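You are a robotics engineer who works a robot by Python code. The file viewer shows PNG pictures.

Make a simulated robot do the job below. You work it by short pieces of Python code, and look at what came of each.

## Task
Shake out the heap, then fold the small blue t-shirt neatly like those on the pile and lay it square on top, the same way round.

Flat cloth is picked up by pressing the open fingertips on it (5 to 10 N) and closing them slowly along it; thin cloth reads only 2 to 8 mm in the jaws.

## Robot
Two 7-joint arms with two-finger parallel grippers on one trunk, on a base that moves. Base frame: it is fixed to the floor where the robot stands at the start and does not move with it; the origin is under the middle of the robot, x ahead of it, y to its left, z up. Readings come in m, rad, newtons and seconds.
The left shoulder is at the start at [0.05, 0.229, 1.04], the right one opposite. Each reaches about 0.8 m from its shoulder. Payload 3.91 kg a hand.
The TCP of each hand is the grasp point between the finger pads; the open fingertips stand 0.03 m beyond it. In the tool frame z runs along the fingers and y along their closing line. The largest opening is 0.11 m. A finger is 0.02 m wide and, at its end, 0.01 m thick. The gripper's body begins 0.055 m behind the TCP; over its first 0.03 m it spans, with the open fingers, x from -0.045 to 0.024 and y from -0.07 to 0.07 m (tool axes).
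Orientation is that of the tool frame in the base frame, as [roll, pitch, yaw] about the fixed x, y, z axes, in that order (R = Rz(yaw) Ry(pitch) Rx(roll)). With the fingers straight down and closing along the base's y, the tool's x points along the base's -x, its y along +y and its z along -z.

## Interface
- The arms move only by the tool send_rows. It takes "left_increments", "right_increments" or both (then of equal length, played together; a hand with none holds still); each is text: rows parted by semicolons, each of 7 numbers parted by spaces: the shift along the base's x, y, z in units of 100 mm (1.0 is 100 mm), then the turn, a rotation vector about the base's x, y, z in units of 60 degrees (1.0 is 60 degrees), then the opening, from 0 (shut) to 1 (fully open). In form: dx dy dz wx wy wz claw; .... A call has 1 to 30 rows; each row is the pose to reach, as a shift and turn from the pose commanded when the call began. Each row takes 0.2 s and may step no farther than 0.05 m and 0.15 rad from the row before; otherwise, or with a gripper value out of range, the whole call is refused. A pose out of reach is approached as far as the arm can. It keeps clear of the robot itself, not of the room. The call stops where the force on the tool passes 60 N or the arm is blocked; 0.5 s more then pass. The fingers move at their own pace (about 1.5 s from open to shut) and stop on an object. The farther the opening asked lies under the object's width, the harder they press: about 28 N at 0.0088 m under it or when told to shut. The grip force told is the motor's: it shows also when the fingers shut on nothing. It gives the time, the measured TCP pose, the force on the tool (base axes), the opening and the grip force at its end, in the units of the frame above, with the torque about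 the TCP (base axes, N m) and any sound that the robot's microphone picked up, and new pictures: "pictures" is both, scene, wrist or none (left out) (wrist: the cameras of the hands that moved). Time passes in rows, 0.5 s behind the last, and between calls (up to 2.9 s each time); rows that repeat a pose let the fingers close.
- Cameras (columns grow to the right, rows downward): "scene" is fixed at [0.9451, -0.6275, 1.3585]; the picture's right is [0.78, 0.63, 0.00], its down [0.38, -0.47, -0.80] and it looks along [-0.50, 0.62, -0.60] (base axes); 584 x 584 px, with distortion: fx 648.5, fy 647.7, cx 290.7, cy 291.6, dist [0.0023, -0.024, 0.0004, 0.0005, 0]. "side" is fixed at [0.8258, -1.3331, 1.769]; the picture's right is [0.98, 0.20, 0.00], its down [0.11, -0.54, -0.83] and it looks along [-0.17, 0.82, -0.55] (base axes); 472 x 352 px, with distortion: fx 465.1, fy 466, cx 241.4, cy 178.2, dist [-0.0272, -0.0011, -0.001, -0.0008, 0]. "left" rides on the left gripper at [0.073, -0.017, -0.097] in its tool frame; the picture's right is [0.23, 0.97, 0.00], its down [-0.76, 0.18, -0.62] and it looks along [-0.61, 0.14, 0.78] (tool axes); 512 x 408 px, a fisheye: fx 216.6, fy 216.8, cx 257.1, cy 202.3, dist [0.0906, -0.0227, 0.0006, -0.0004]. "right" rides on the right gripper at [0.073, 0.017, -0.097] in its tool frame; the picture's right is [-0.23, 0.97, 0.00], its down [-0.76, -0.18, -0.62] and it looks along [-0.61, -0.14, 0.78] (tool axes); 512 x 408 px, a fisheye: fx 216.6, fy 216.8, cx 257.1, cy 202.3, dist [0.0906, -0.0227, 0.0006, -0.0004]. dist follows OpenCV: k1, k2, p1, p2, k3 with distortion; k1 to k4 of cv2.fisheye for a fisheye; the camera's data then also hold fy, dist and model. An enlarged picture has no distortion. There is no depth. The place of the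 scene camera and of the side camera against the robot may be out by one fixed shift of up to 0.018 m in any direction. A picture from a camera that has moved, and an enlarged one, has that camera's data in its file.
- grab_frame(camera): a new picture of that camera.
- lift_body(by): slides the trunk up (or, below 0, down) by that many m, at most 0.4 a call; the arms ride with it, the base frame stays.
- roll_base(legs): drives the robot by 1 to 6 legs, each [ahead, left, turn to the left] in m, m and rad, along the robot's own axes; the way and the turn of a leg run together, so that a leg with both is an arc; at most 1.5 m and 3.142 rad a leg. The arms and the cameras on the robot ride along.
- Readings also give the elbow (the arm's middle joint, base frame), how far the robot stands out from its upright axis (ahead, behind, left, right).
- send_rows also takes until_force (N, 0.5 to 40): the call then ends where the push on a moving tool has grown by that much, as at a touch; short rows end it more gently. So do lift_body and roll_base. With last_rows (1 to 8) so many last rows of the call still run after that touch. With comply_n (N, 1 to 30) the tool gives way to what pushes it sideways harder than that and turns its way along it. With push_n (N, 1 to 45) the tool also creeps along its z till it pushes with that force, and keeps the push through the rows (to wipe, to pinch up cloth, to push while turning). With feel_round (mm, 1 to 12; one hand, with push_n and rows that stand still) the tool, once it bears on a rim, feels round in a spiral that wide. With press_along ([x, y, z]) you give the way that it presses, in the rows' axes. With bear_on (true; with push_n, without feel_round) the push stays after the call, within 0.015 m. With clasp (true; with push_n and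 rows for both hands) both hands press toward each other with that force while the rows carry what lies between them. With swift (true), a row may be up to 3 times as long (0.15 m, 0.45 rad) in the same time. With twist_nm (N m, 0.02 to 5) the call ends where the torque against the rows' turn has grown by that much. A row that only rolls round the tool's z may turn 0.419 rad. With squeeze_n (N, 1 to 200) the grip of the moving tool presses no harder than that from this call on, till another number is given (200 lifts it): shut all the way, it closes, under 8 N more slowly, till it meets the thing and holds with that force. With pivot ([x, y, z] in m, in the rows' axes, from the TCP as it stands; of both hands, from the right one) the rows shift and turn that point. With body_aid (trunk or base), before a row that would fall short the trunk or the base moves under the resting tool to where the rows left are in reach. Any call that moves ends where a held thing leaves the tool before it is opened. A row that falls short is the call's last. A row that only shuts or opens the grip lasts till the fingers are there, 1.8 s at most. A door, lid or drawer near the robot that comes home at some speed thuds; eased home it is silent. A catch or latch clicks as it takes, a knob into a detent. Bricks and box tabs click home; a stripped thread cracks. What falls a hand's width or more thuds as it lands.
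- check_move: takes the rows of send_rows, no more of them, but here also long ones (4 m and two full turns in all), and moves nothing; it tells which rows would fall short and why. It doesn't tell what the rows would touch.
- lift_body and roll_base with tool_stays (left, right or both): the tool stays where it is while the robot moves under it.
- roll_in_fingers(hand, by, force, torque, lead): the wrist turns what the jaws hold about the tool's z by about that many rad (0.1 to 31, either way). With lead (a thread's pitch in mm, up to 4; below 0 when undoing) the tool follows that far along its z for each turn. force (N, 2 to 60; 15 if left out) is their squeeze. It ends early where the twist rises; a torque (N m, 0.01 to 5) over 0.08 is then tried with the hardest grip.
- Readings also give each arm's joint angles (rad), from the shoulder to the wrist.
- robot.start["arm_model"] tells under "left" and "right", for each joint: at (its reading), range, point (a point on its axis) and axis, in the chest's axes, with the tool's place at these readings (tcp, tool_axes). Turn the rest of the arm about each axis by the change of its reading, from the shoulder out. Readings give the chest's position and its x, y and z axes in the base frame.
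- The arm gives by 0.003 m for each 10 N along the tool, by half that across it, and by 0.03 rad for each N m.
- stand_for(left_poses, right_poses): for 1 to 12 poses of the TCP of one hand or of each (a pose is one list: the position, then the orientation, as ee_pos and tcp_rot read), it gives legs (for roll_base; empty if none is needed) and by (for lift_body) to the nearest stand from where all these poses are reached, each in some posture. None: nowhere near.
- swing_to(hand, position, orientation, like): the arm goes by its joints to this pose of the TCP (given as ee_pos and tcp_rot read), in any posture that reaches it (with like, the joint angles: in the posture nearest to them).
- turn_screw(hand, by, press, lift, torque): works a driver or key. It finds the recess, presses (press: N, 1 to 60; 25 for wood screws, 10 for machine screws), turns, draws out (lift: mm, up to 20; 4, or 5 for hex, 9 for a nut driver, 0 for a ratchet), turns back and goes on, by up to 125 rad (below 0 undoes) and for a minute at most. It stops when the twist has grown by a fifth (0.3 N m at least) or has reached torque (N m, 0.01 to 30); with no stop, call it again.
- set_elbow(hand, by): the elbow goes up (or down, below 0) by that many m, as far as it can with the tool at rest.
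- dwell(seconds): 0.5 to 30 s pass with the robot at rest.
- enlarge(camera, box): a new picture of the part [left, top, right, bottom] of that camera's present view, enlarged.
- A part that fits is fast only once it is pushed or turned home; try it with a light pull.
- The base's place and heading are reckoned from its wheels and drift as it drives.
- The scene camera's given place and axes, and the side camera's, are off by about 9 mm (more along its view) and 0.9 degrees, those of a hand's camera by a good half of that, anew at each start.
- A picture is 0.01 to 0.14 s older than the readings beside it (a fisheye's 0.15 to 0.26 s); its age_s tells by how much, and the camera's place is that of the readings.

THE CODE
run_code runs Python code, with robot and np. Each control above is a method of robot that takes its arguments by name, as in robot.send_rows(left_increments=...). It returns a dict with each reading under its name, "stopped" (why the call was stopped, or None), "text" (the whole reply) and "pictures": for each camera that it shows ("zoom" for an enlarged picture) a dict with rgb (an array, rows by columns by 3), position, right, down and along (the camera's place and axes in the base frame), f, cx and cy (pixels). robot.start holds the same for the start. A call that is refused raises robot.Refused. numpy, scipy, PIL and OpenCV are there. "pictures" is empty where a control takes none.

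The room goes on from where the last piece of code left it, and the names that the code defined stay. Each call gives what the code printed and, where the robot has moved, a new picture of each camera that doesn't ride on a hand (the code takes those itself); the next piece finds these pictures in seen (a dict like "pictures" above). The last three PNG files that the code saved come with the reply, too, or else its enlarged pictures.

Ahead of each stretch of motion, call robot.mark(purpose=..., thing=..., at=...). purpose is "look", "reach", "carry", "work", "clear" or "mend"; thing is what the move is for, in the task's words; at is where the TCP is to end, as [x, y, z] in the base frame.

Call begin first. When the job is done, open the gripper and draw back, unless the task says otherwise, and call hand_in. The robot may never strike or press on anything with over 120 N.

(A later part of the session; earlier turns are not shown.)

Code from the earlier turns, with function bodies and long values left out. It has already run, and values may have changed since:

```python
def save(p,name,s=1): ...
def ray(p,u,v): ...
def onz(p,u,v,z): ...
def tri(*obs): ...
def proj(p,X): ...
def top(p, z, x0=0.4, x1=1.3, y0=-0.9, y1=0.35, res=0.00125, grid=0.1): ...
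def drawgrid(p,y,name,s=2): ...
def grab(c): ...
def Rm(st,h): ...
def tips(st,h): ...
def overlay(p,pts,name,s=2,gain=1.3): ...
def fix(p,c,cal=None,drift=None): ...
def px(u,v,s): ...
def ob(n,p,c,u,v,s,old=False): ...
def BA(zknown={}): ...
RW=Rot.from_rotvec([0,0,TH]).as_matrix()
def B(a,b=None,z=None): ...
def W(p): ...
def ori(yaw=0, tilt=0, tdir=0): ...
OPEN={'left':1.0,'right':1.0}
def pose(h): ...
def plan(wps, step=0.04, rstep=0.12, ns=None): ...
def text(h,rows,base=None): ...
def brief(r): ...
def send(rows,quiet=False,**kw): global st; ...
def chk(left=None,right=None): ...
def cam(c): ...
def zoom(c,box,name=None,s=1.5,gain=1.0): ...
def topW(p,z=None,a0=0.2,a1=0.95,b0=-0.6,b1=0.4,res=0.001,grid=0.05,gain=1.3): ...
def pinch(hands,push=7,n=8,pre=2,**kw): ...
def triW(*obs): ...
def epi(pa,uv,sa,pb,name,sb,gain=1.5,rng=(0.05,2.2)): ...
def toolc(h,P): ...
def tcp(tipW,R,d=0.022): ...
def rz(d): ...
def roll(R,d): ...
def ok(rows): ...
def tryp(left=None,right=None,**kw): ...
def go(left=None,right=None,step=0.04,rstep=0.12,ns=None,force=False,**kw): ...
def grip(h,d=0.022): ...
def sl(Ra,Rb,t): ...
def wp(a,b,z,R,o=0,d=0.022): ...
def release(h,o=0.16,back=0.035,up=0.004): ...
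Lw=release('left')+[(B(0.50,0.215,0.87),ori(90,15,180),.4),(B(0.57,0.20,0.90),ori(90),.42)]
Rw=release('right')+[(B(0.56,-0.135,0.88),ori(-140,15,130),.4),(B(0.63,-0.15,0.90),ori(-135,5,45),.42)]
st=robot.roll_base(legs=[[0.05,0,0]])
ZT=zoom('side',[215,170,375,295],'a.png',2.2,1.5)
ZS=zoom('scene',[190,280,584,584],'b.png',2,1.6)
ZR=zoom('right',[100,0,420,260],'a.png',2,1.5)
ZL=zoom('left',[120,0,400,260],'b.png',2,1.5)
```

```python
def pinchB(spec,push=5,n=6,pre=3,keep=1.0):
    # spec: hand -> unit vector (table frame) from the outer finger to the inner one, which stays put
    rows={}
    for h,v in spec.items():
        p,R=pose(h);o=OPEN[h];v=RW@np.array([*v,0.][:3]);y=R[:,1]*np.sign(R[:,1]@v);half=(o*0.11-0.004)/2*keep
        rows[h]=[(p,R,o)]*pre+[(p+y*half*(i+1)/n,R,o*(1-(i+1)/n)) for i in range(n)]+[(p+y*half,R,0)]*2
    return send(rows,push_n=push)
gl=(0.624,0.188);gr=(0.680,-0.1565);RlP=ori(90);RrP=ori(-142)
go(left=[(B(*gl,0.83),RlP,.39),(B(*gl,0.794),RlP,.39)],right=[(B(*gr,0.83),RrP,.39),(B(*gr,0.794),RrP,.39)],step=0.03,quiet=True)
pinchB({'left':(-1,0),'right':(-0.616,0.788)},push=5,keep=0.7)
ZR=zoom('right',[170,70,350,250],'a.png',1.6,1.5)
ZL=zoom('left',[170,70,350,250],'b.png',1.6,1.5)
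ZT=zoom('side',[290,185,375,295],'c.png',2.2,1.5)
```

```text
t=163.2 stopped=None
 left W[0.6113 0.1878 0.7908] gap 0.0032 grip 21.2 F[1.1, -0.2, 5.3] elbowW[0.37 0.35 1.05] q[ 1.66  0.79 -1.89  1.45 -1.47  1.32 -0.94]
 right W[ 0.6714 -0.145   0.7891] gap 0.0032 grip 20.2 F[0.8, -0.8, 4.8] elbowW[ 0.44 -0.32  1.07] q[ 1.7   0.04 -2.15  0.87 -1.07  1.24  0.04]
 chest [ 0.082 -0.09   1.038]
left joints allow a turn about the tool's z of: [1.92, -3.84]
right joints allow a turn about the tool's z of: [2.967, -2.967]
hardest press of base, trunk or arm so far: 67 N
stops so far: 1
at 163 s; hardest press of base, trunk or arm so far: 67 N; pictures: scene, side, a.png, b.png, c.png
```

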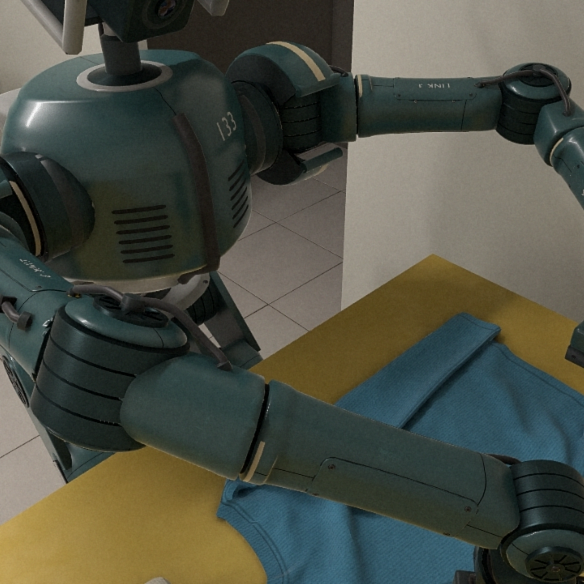

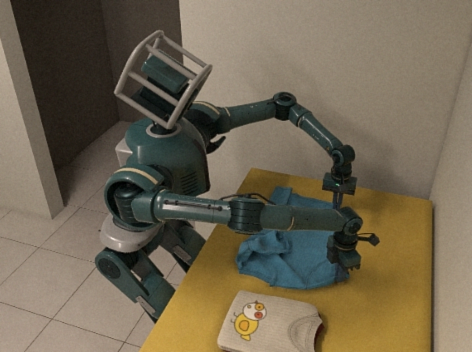

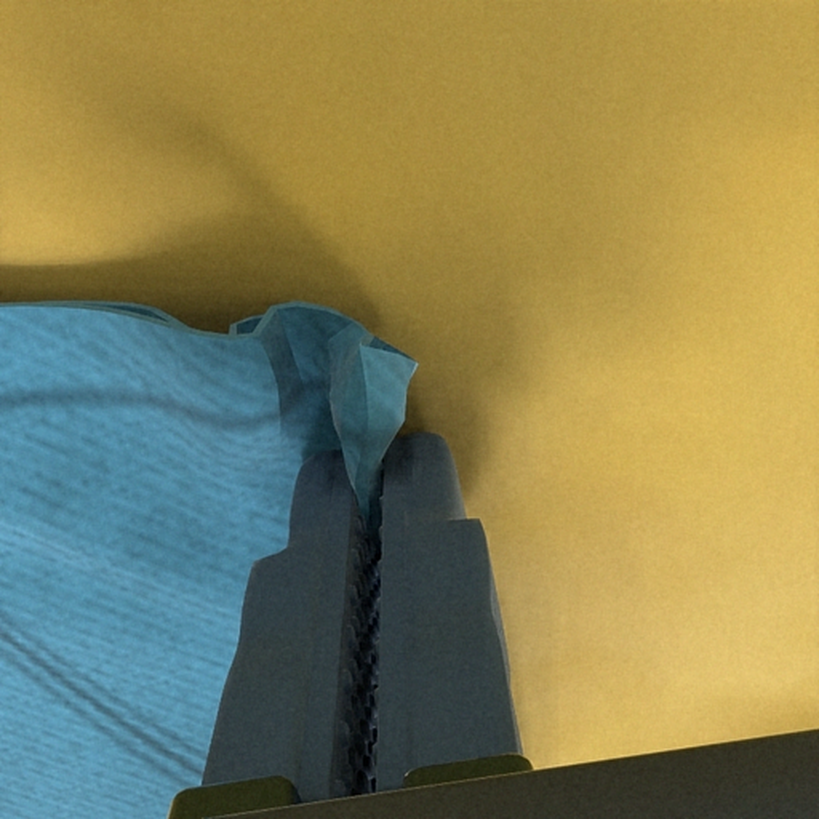

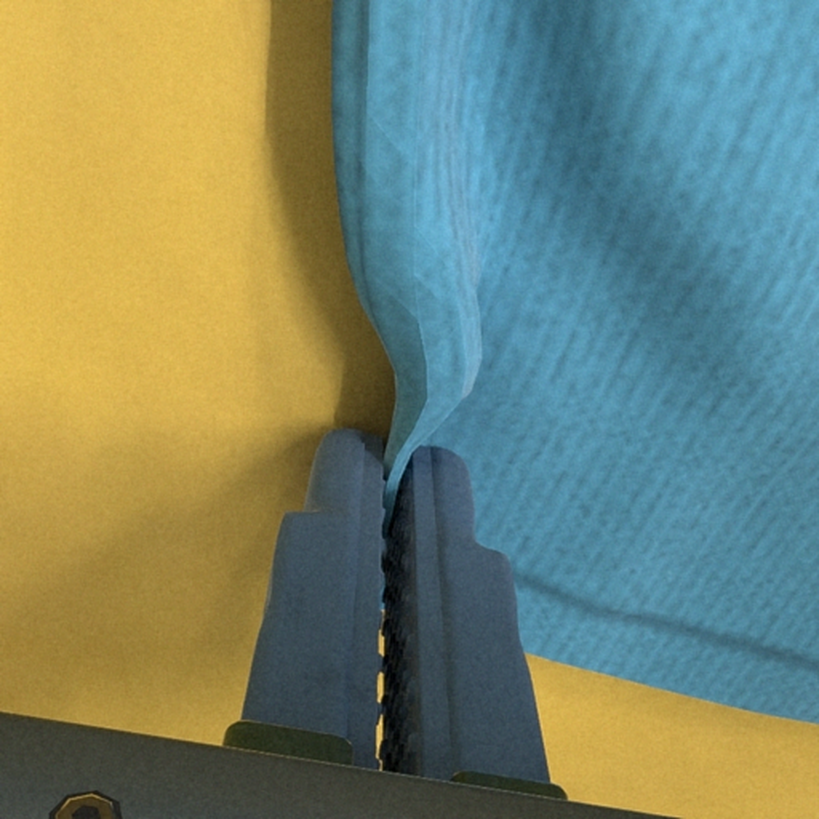

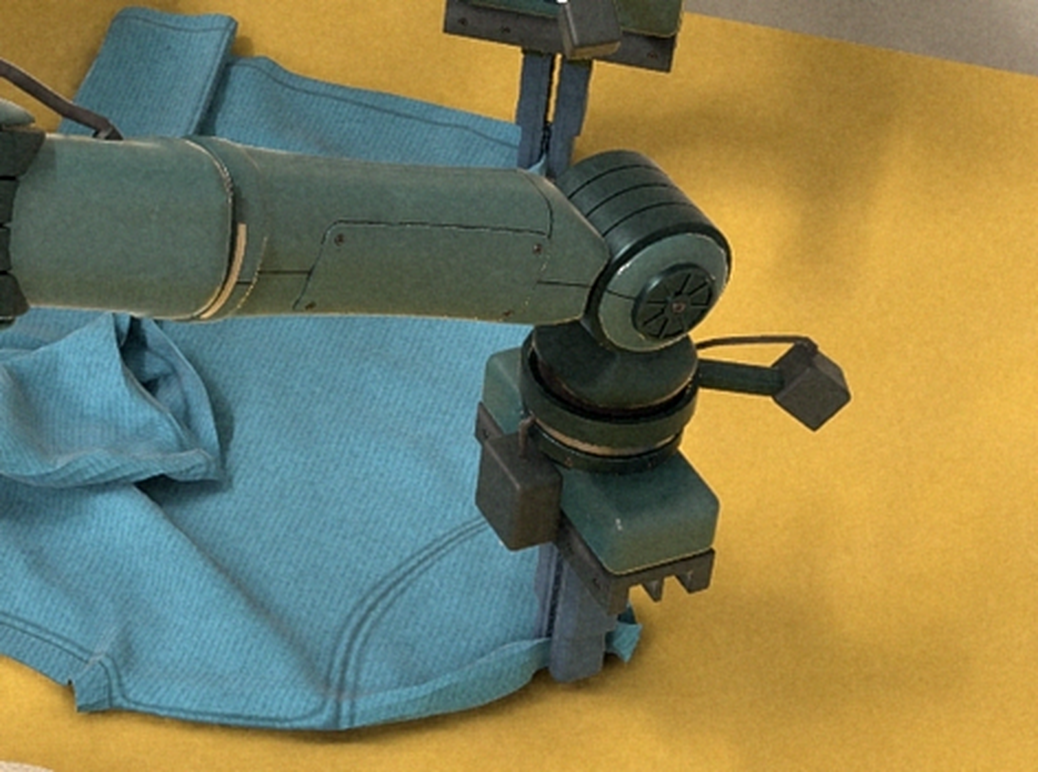

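```python
robot.mark(purpose='work',thing='fold the far side and sleeve of the t-shirt',at=B(0.42,-0.13,0.81).tolist())
go(left=[wp(0.612,0.200,0.785,ori(90),0,0.03),wp(0.615,0.222,0.785,ori(90),0,0.03)],right=[wp(0.670,-0.142,0.785,ori(-142,6,60),0,0.03),wp(0.672,-0.124,0.79,ori(-142,12,70),0,0.03)],step=0.012)
ZT=zoom('side',[215,170,375,295],'a.png',2.2,1.5)
save(topW(ZT,0.757,0.25,0.75,-0.3,0.35,0.0006),'b.png')
save(topW(cam('left'),0.757,0.25,0.75,-0.3,0.35,0.0006),'c.png')
```

```text
t=164.6 stopped=None
 left W[0.614  0.2223 0.8119] gap 0.0032 grip 21.4 F[0.0, -0.8, -0.3] elbowW[0.35 0.36 1.06] q[ 1.69  0.85 -1.88  1.42 -1.46  1.38 -1.02]
 right W[ 0.6701 -0.1309  0.8178] gap 0.0032 grip 20.4 F[-0.5, 0.6, -0.2] elbowW[ 0.44 -0.36  1.09] q[ 1.76  0.17 -2.07  1.06 -1.06  1.08  0.07]
 chest [ 0.083 -0.09   1.038]
left joints allow a turn about the tool's z of: [1.92, -4.014]
right joints allow a turn about the tool's z of: [3.142, -3.142]
hardest press of base, trunk or arm so far: 67 N
stops so far: 1
at 165 s; hardest press of base, trunk or arm so far: 67 N; pictures: scene, side, a.png, b.png, c.png
```

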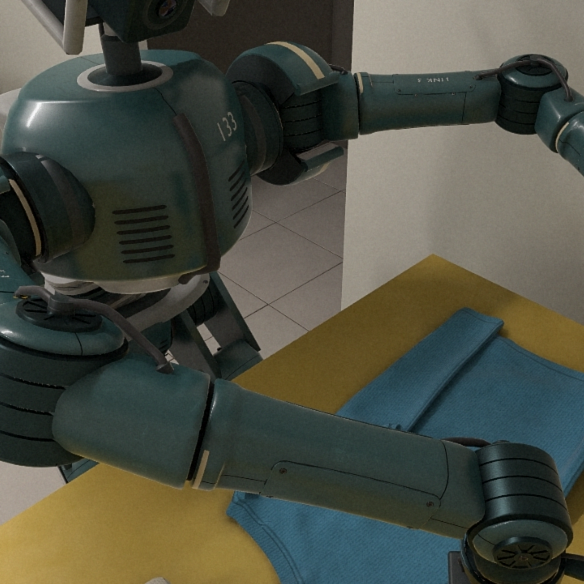

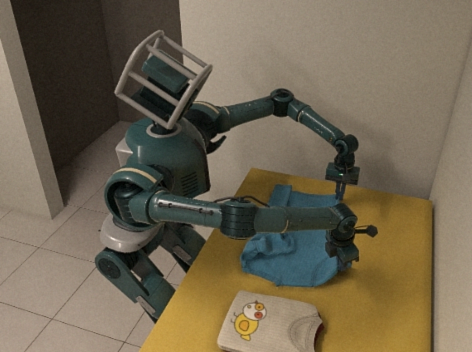

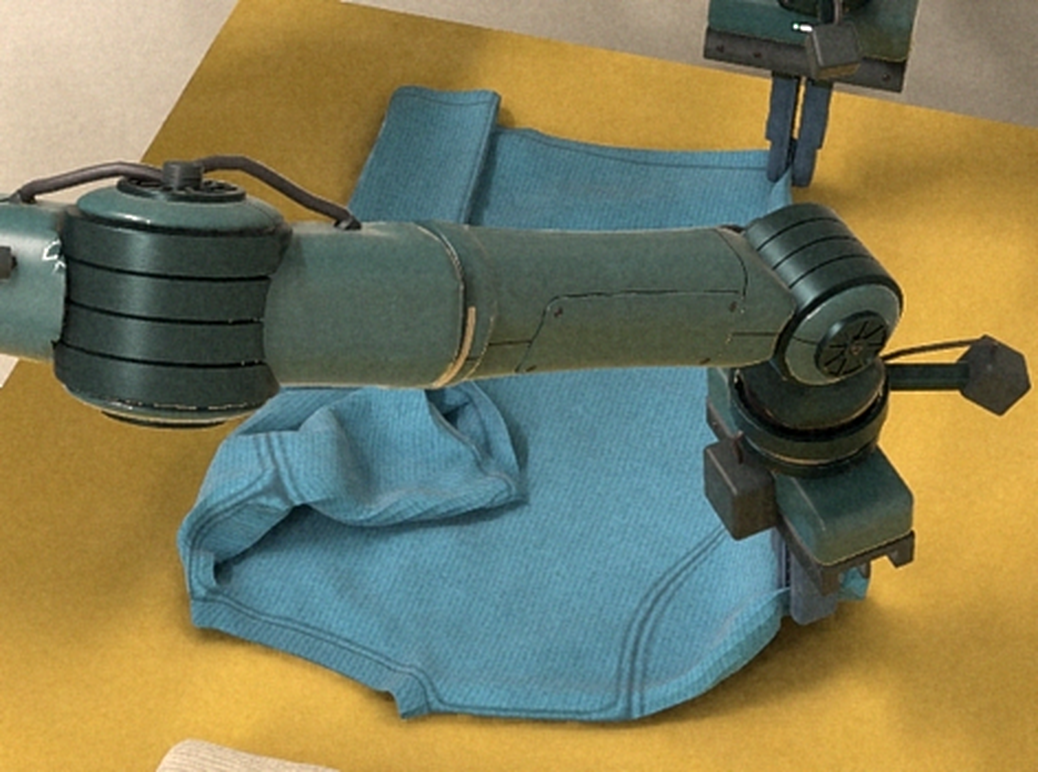

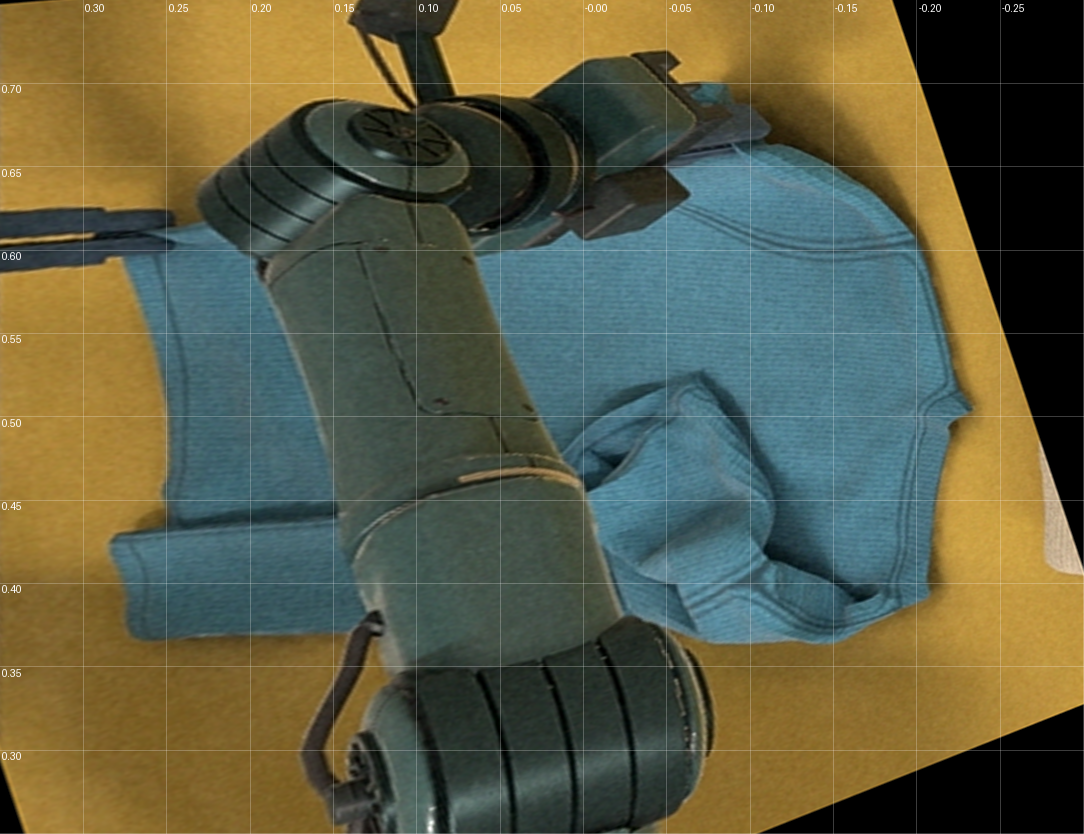

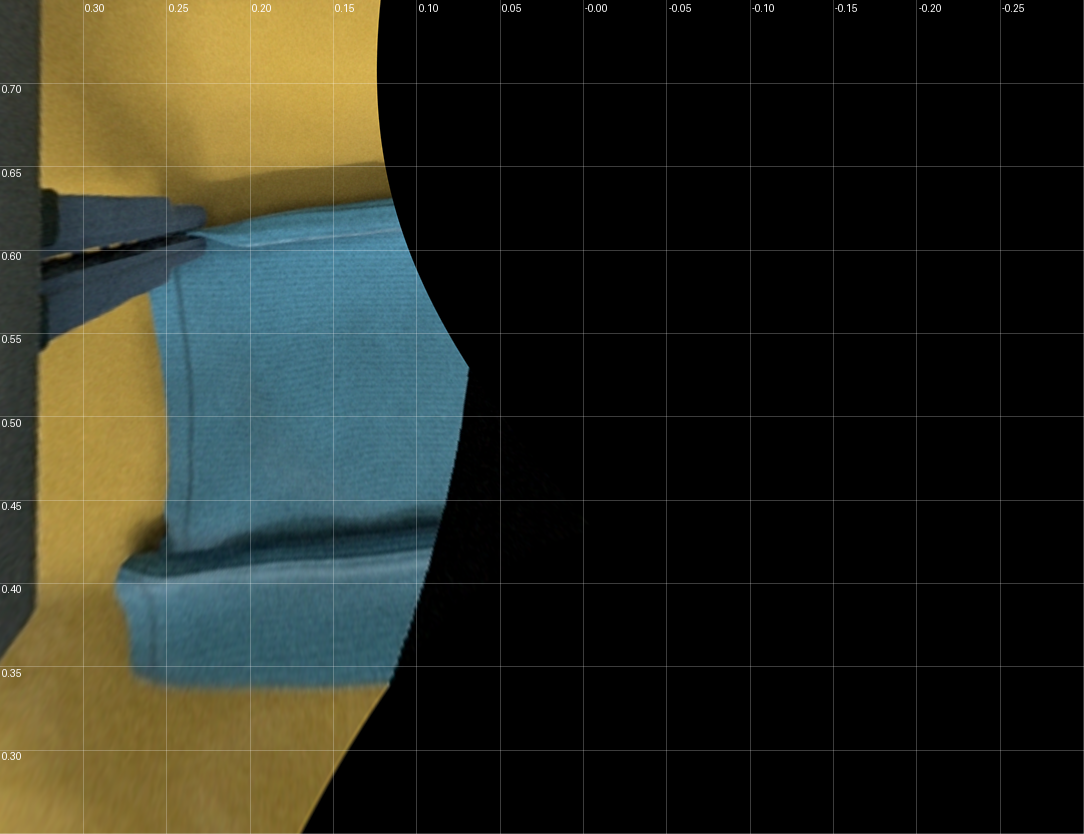

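```python
Rw=[wp(0.64,-0.124,0.838,ori(-125,25,85),0,0.03),wp(0.555,-0.124,0.872,ori(-90,33,90),0,0.03),wp(0.482,-0.123,0.845,ori(-60,36,70),0,0.03),wp(0.448,-0.122,0.80,ori(-42,38,55),0,0.03)]
Lw=[wp(0.595,0.223,0.80,ori(90,8,0),0,0.03),wp(0.56,0.224,0.812,ori(90,20,0),0,0.03),wp(0.527,0.225,0.798,ori(90,32,0),0,0.03),wp(0.511,0.226,0.777,ori(90,40,0),0,0.03)]
go(left=Lw,right=Rw,step=0.02,rstep=0.13)
ZT=zoom('side',[215,170,375,295],'a.png',2.2,1.5)
save(topW(ZT,0.762,0.25,0.75,-0.3,0.35,0.0006),'b.png')
ZS=zoom('scene',[190,280,584,584],'c.png',2,1.6)
```

```text
t=168.9 stopped=None
 left W[0.4915 0.2258 0.8005] gap 0.0032 grip 20.6 F[-0.4, -0.7, -0.4] elbowW[0.18 0.45 1.03] q[ 1.59  1.47 -1.98  2.36 -2.52  0.96 -0.34]
 right W[ 0.4369 -0.1371  0.8224] gap 0.0032 grip 20.0 F[-2.0, 1.0, -1.7] elbowW[ 0.37 -0.52  1.07] q[ 1.74  0.75 -2.03  2.39 -2.31  0.79 -0.46]
 chest [ 0.083 -0.09   1.038]
left joints allow a turn about the tool's z of: [2.618, -3.316]
right joints allow a turn about the tool's z of: [4.712, -3.316]
hardest press of base, trunk or arm so far: 67 N
stops so far: 1
at 169 s; hardest press of base, trunk or arm so far: 67 N; pictures: scene, side, a.png, b.png, c.png
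```

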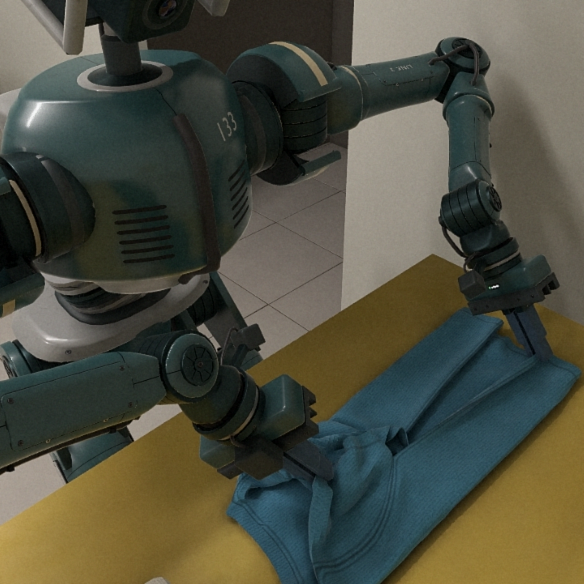

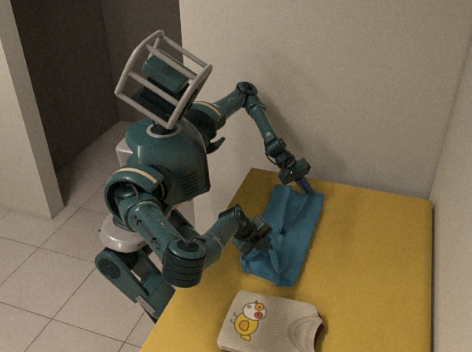

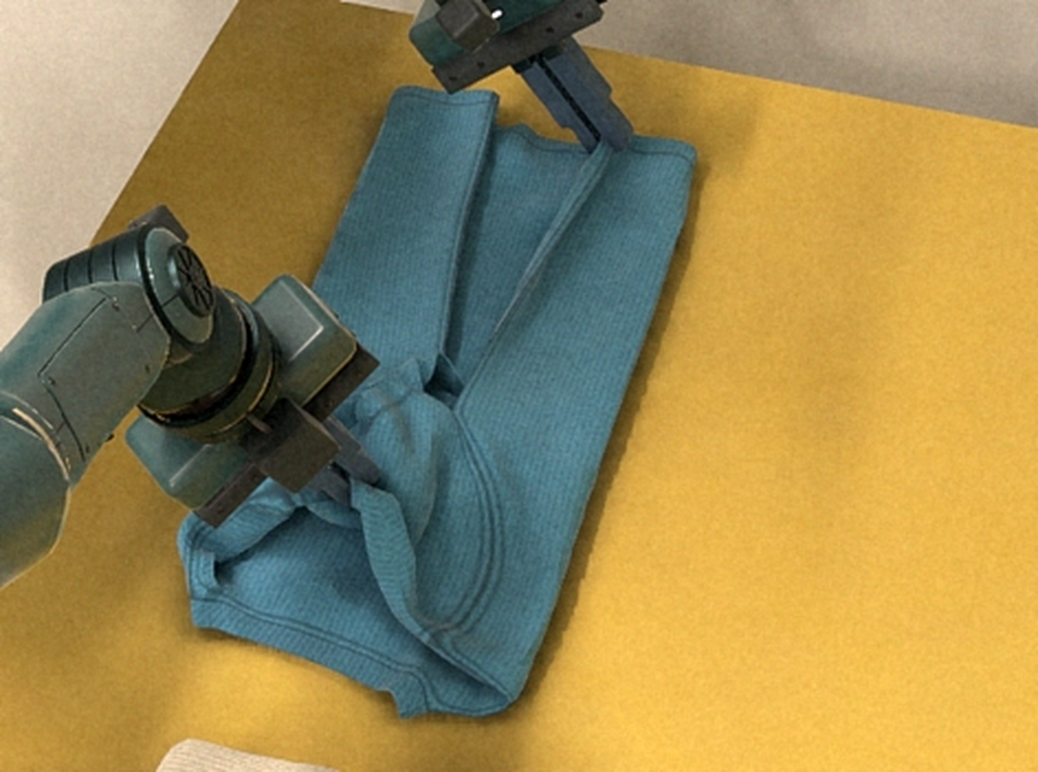

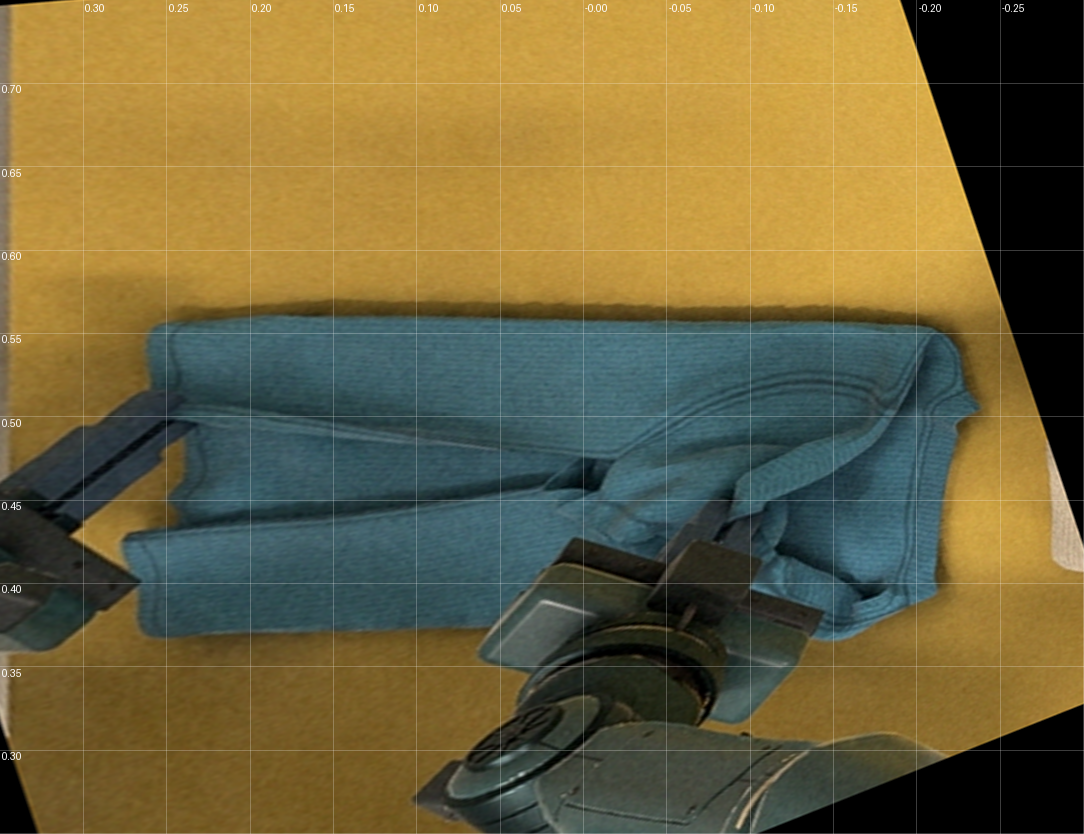

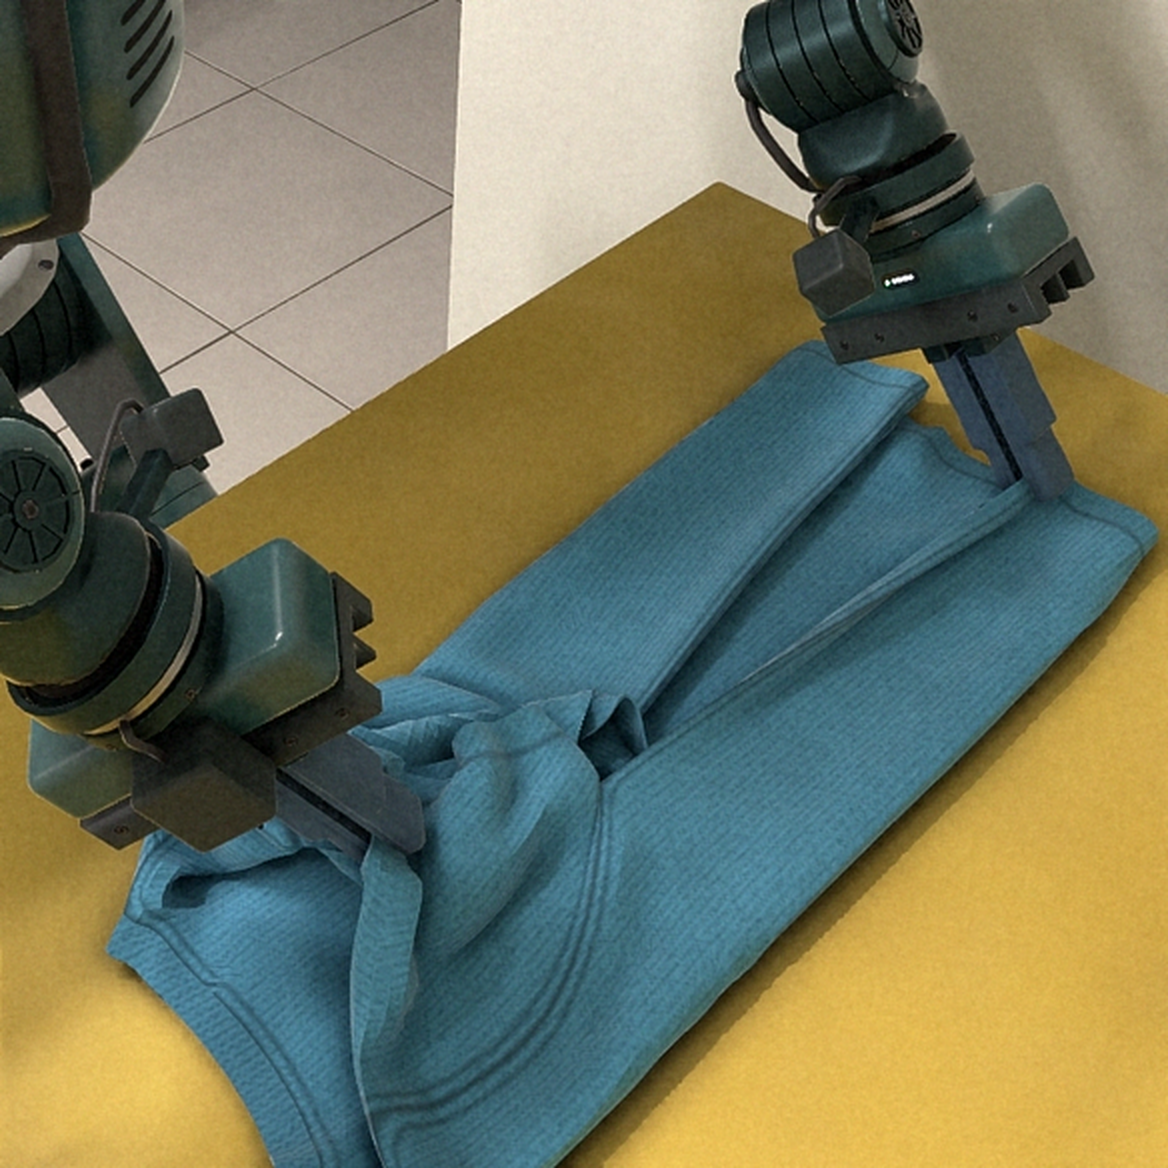

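```python
Lw=release('left')+[(B(0.455,0.235,0.87),ori(90,15,0),.3),(B(0.44,0.235,0.90),ori(90,5,0),.3)]
Rw=release('right')+[(B(0.405,-0.175,0.885),ori(-30,20,60),.3),(B(0.40,-0.17,0.91),ori(-15,5,60),.3)]
robot.mark(purpose='clear',thing='far side of the t-shirt',at=Rw[-1][0].tolist())
go(left=Lw,right=Rw,step=0.03)
ZT=zoom('side',[225,200,335,295],'a.png',2.2,1.5)
ZS=zoom('scene',[190,360,450,584],'b.png',1.8,1.6)
ZR=zoom('right',[130,10,420,280],'c.png',2,1.5)
```

```text
t=172.0 stopped=None
 left W[0.4406 0.2352 0.9005] gap 0.0333 grip 0.1 F[-0.2, -0.6, -0.3] elbowW[0.2  0.44 1.06] q[ 1.96  1.39 -1.79  2.21 -1.49  1.59 -0.75]
 right W[ 0.4004 -0.1695  0.9107] gap 0.0328 grip 0.0 F[-0.4, 0.1, 0.1] elbowW[ 0.36 -0.47  1.18] q[ 2.17  0.57 -1.93  2.25 -1.23  1.18 -1.34]
 chest [ 0.083 -0.09   1.038]
left joints allow a turn about the tool's z of: [2.094, -3.665]
right joints allow a turn about the tool's z of: [5.061, -1.745]
hardest press of base, trunk or arm so far: 67 N
stops so far: 1
at 172 s; hardest press of base, trunk or arm so far: 67 N; pictures: scene, side, a.png, b.png, c.png
```

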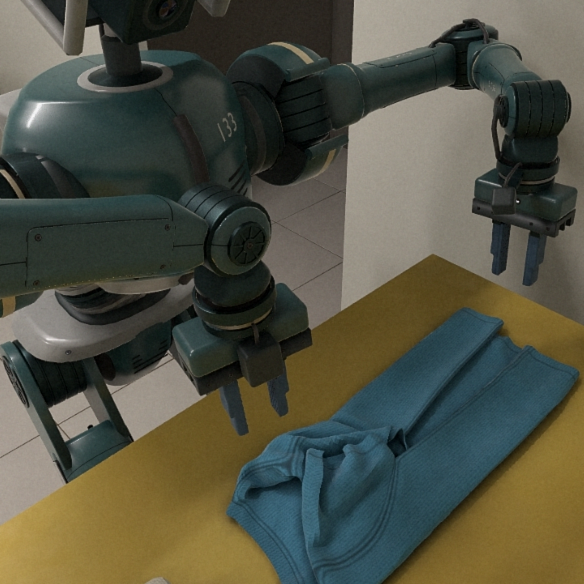

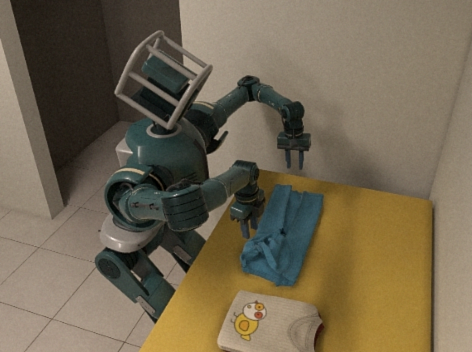

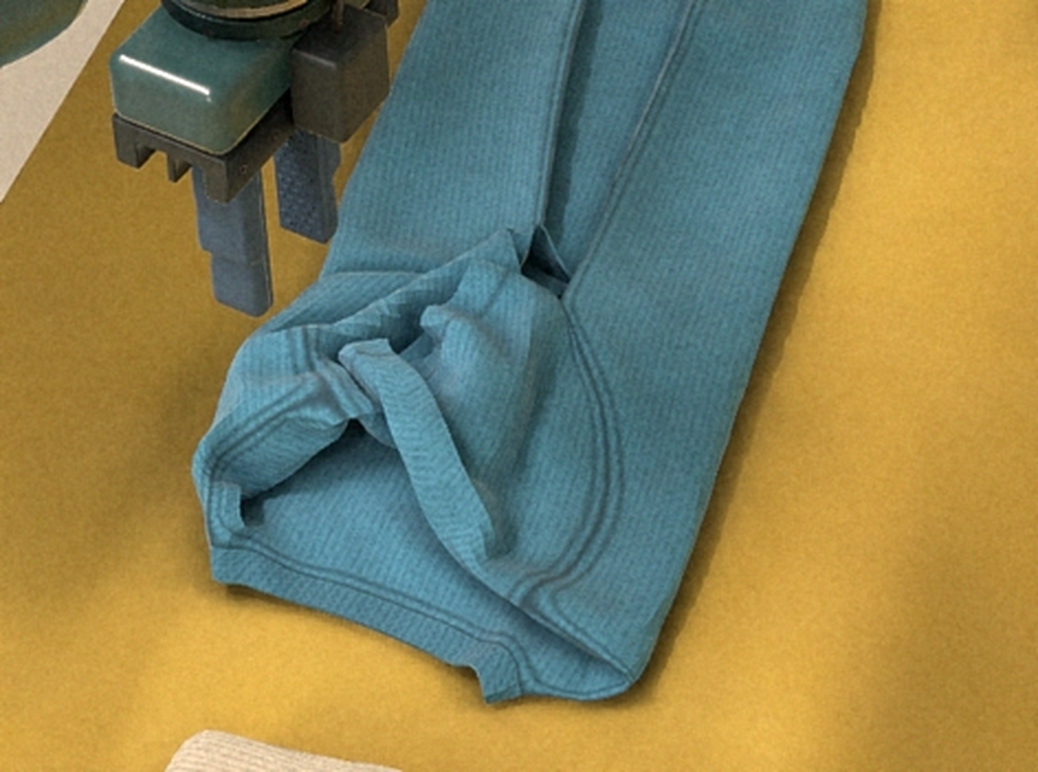

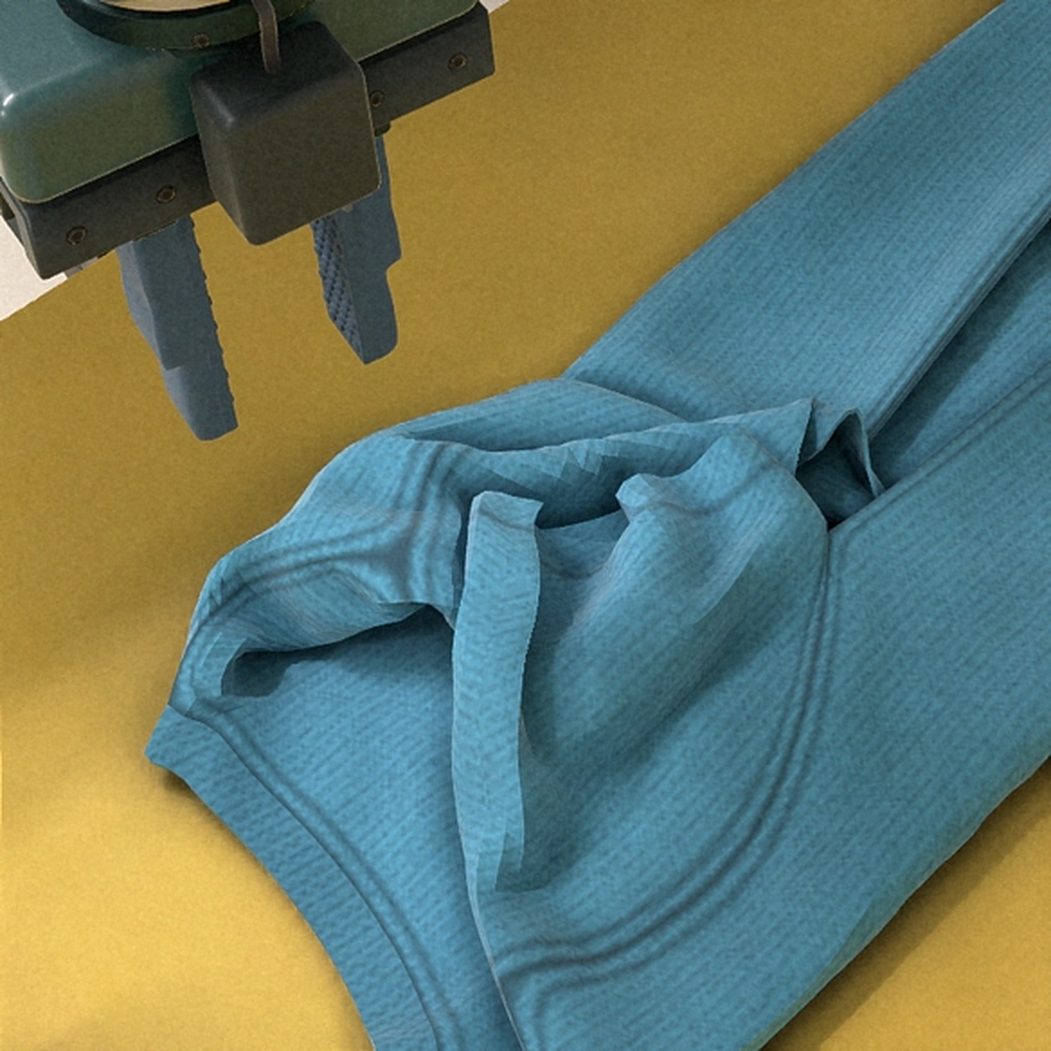

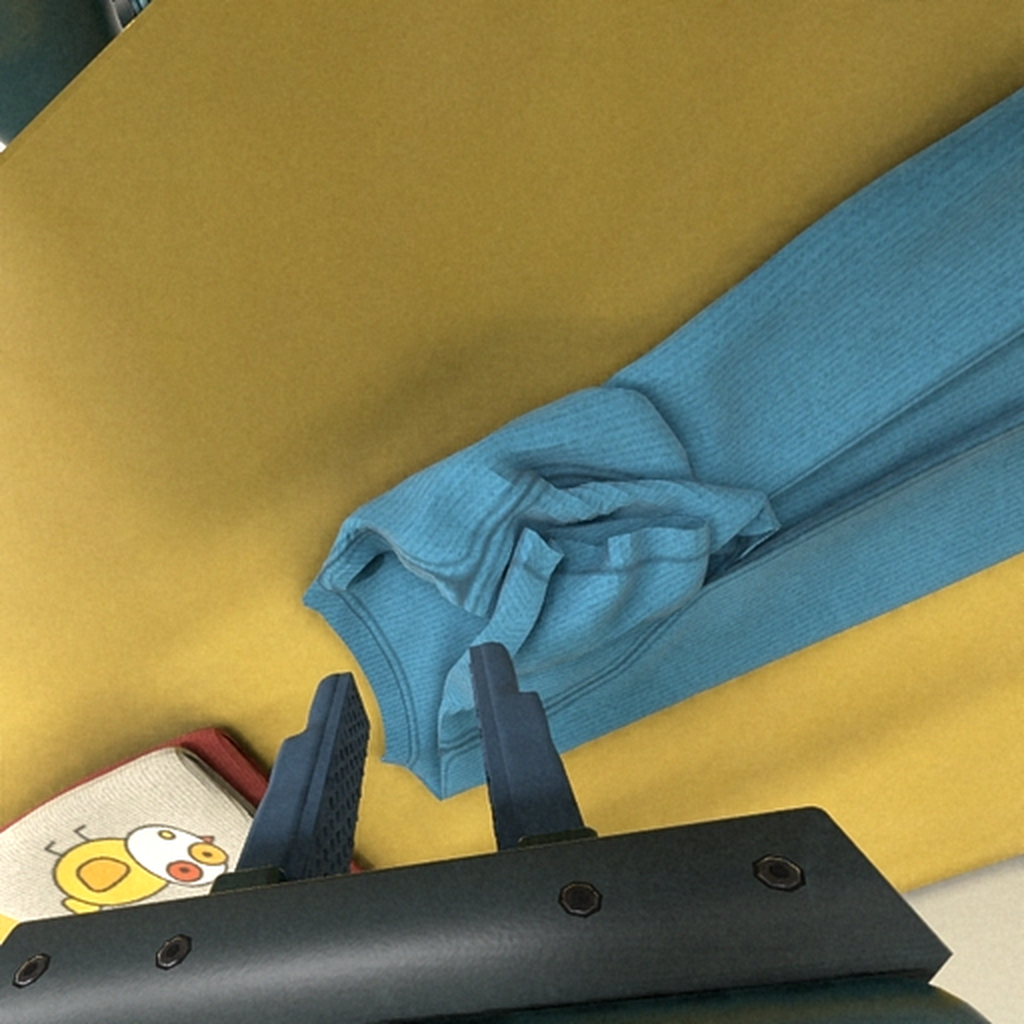

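```python
print('T',triW((ZR,478,565,2),(ZS,418,555,1.8),(ZT,325,378,2.2)))
print('far cuff',triW((ZR,527,530,2),(ZS,480,495,1.8),(ZT,342,350,2.2)))
print('peak',triW((ZR,768,494,2),(ZS,810,400,1.8),(ZT,507,230,2.2)))
print('neck',triW((ZR,304,598,2),(ZS,146,752,1.8),(ZT,213,580,2.2)))
print('neck2',triW((ZR,384,760,2),(ZT,490,702,2.2)))
print('knee',triW((ZR,345,522,2),(ZS,215,565,1.8),(ZT,205,435,2.2)))
print('far corner',triW((ZR,442,798,2),(ZT,635,682,2.2)))
save(topW(ZR,0.77,0.32,0.60,-0.26,0.06,0.0003,grid=0.02),'a.png')
```

```text
T (array([ 0.4131, -0.1347,  0.7957]), [0.0011, 0.0037, 0.0036])
far cuff (array([ 0.4115, -0.1101,  0.7923]), [0.0013, 0.0004, 0.001])
peak (array([ 0.4511, -0.0134,  0.7863]), [0.0007, 0.0013, 0.0013])
neck (array([ 0.395 , -0.2158,  0.7657]), [0.0003, 0.0006, 0.0004])
neck2 (array([ 0.5062, -0.2365,  0.7614]), [0.0002, 0.0002])
knee (array([ 0.375 , -0.1739,  0.7906]), [0.004, 0.003, 0.0043])
far corner (array([ 0.553 , -0.2176,  0.7672]), [0.0013, 0.0013])
at 172 s; hardest press of base, trunk or arm so far: 67 N; pictures: a.png
```

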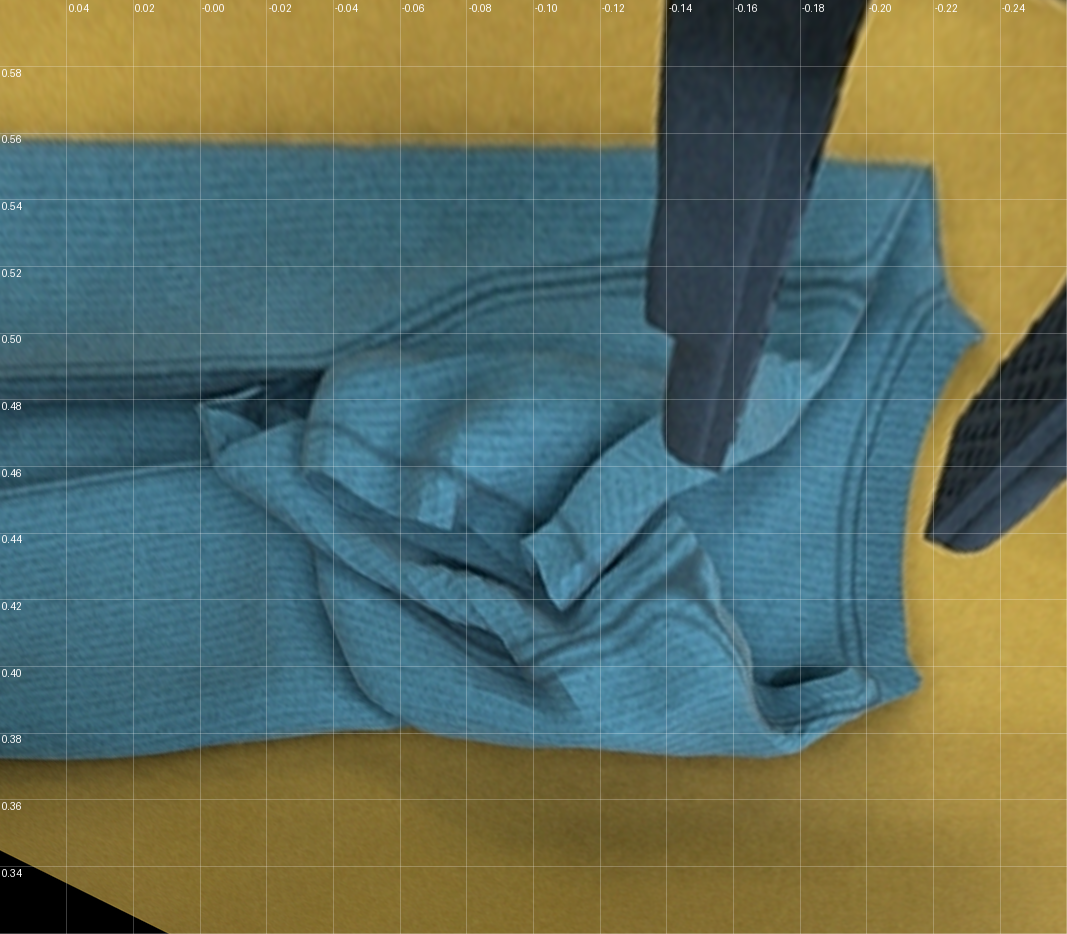

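```python
Rs=ori(-15)
robot.mark(purpose='work',thing='smooth the near shoulder of the t-shirt',at=B(0.392,-0.17,0.80).tolist())
go(right=[(B(0.404,-0.128,0.845),Rs,.1),(B(0.402,-0.132,0.815),Rs,.1)],step=0.03,quiet=True)
go(right=[(B(0.398,-0.142,0.79),Rs,.1)],step=0.008,until_force=2.5)
ZT=zoom('side',[225,200,335,295],'a.png',2,1.5)
ZR=zoom('right',[130,10,420,280],'c.png',1.8,1.5)
```

```text
t=175.3 stopped=stopped in row 4 (right hand): the force on the tool changed by as much as was asked; the commanded pose now lies on the row's line, as far along as the tool got
 left W[0.4405 0.235  0.9002] gap 0.0333 grip 0.0 F[0.0, -0.1, 0.2] elbowW[0.2  0.44 1.06] q[ 1.96  1.39 -1.79  2.21 -1.49  1.59 -0.75]
 right W[ 0.3993 -0.1409  0.7947] gap 0.0110 grip 0.1 F[-0.2, 0.3, 1.7] elbowW[ 0.41 -0.4   1.14] q[ 1.95  0.31 -2.12  2.15 -1.48  1.02 -1.17]
 chest [ 0.083 -0.09   1.038]
right joints allow a turn about the tool's z of: [4.538, -1.745]
hardest press of base, trunk or arm so far: 67 N
stops so far: 1
stopped in row 4 (right hand): the force on the tool changed by as much as was asked; the commanded pose now lies on the row's line, as far along as the tool got
at 175 s; hardest press of base, trunk or arm so far: 67 N; pictures: scene, side, a.png, c.png
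```

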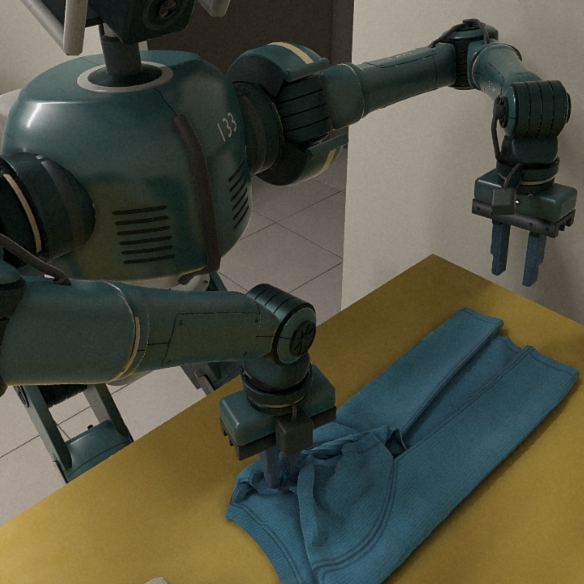

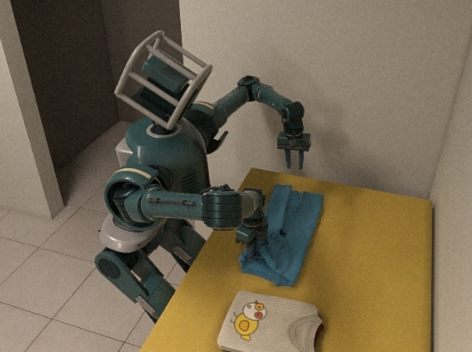

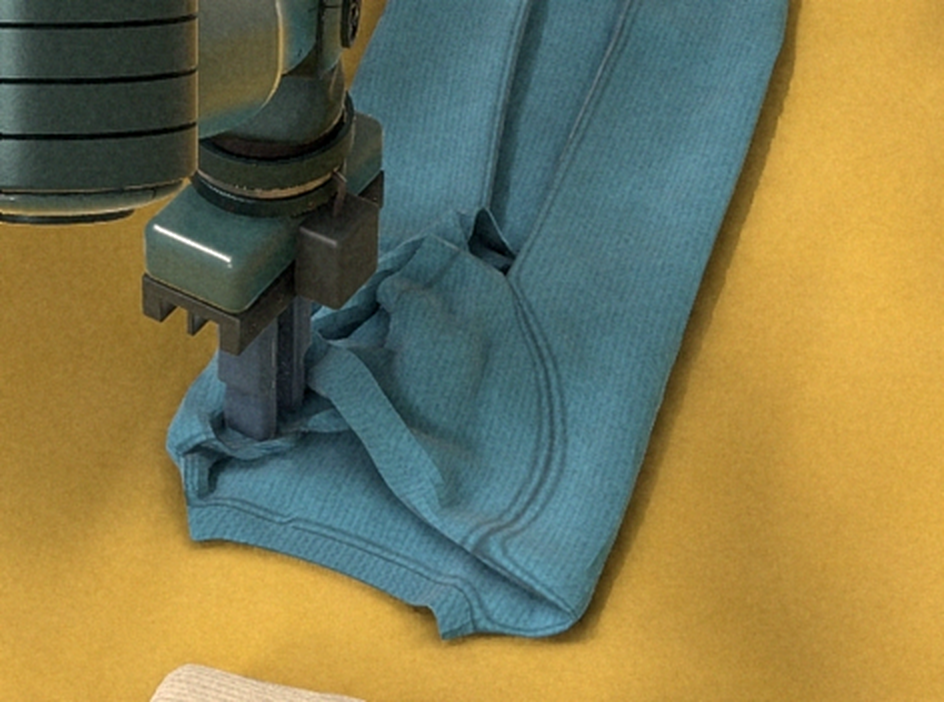

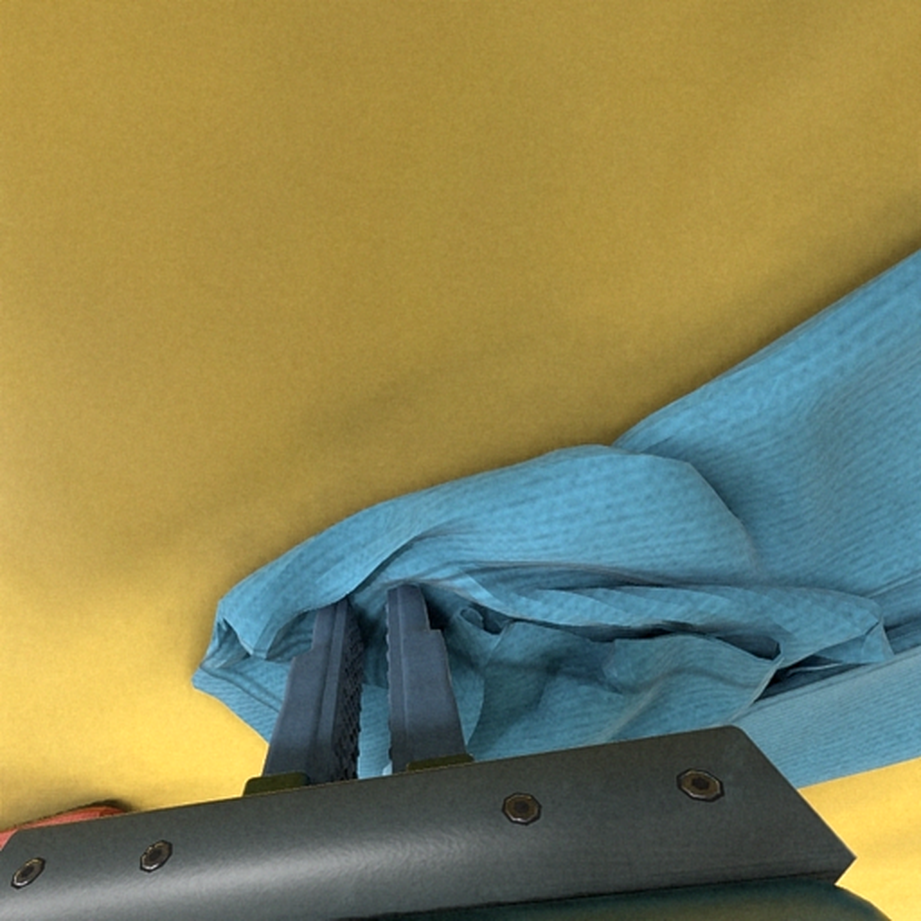

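```python
brief(st)
p=cam('scene'); save(p['rgb'],'s.png') if False else None
```

```text
t=175.3 stopped=stopped in row 4 (right hand): the force on the tool changed by as much as was asked; the commanded pose now lies on the row's line, as far along as the tool got
 left W[0.4405 0.235  0.9002] gap 0.0333 grip 0.0 F[0.0, -0.1, 0.2] elbowW[0.2  0.44 1.06] q[ 1.96  1.39 -1.79  2.21 -1.49  1.59 -0.75]
 right W[ 0.3993 -0.1409  0.7947] gap 0.0110 grip 0.1 F[-0.2, 0.3, 1.7] elbowW[ 0.41 -0.4   1.14] q[ 1.95  0.31 -2.12  2.15 -1.48  1.02 -1.17]
 chest [ 0.083 -0.09   1.038]
right joints allow a turn about the tool's z of: [4.538, -1.745]
hardest press of base, trunk or arm so far: 67 N
stops so far: 1
stopped in row 4 (right hand): the force on the tool changed by as much as was asked; the commanded pose now lies on the row's line, as far along as the tool got
at 175 s; hardest press of base, trunk or arm so far: 67 N; pictures: none, as the robot has not moved
```

```python
ps=cam('scene'); pd=cam('side')
z=zoom('scene',[60,130,460,530],'z1.png',1.6,1.2)
z2=zoom('side',[120,60,340,225],'z2.png',1.6,1.2)
save(topW(ps,z=0.765,a0=0.25,a1=0.75,b0=-0.6,b1=0.36,res=0.001),'t.png')
```

```text
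at 175 s; hardest press of base, trunk or arm so far: 67 N; pictures: z1.png, z2.png, t.png
```

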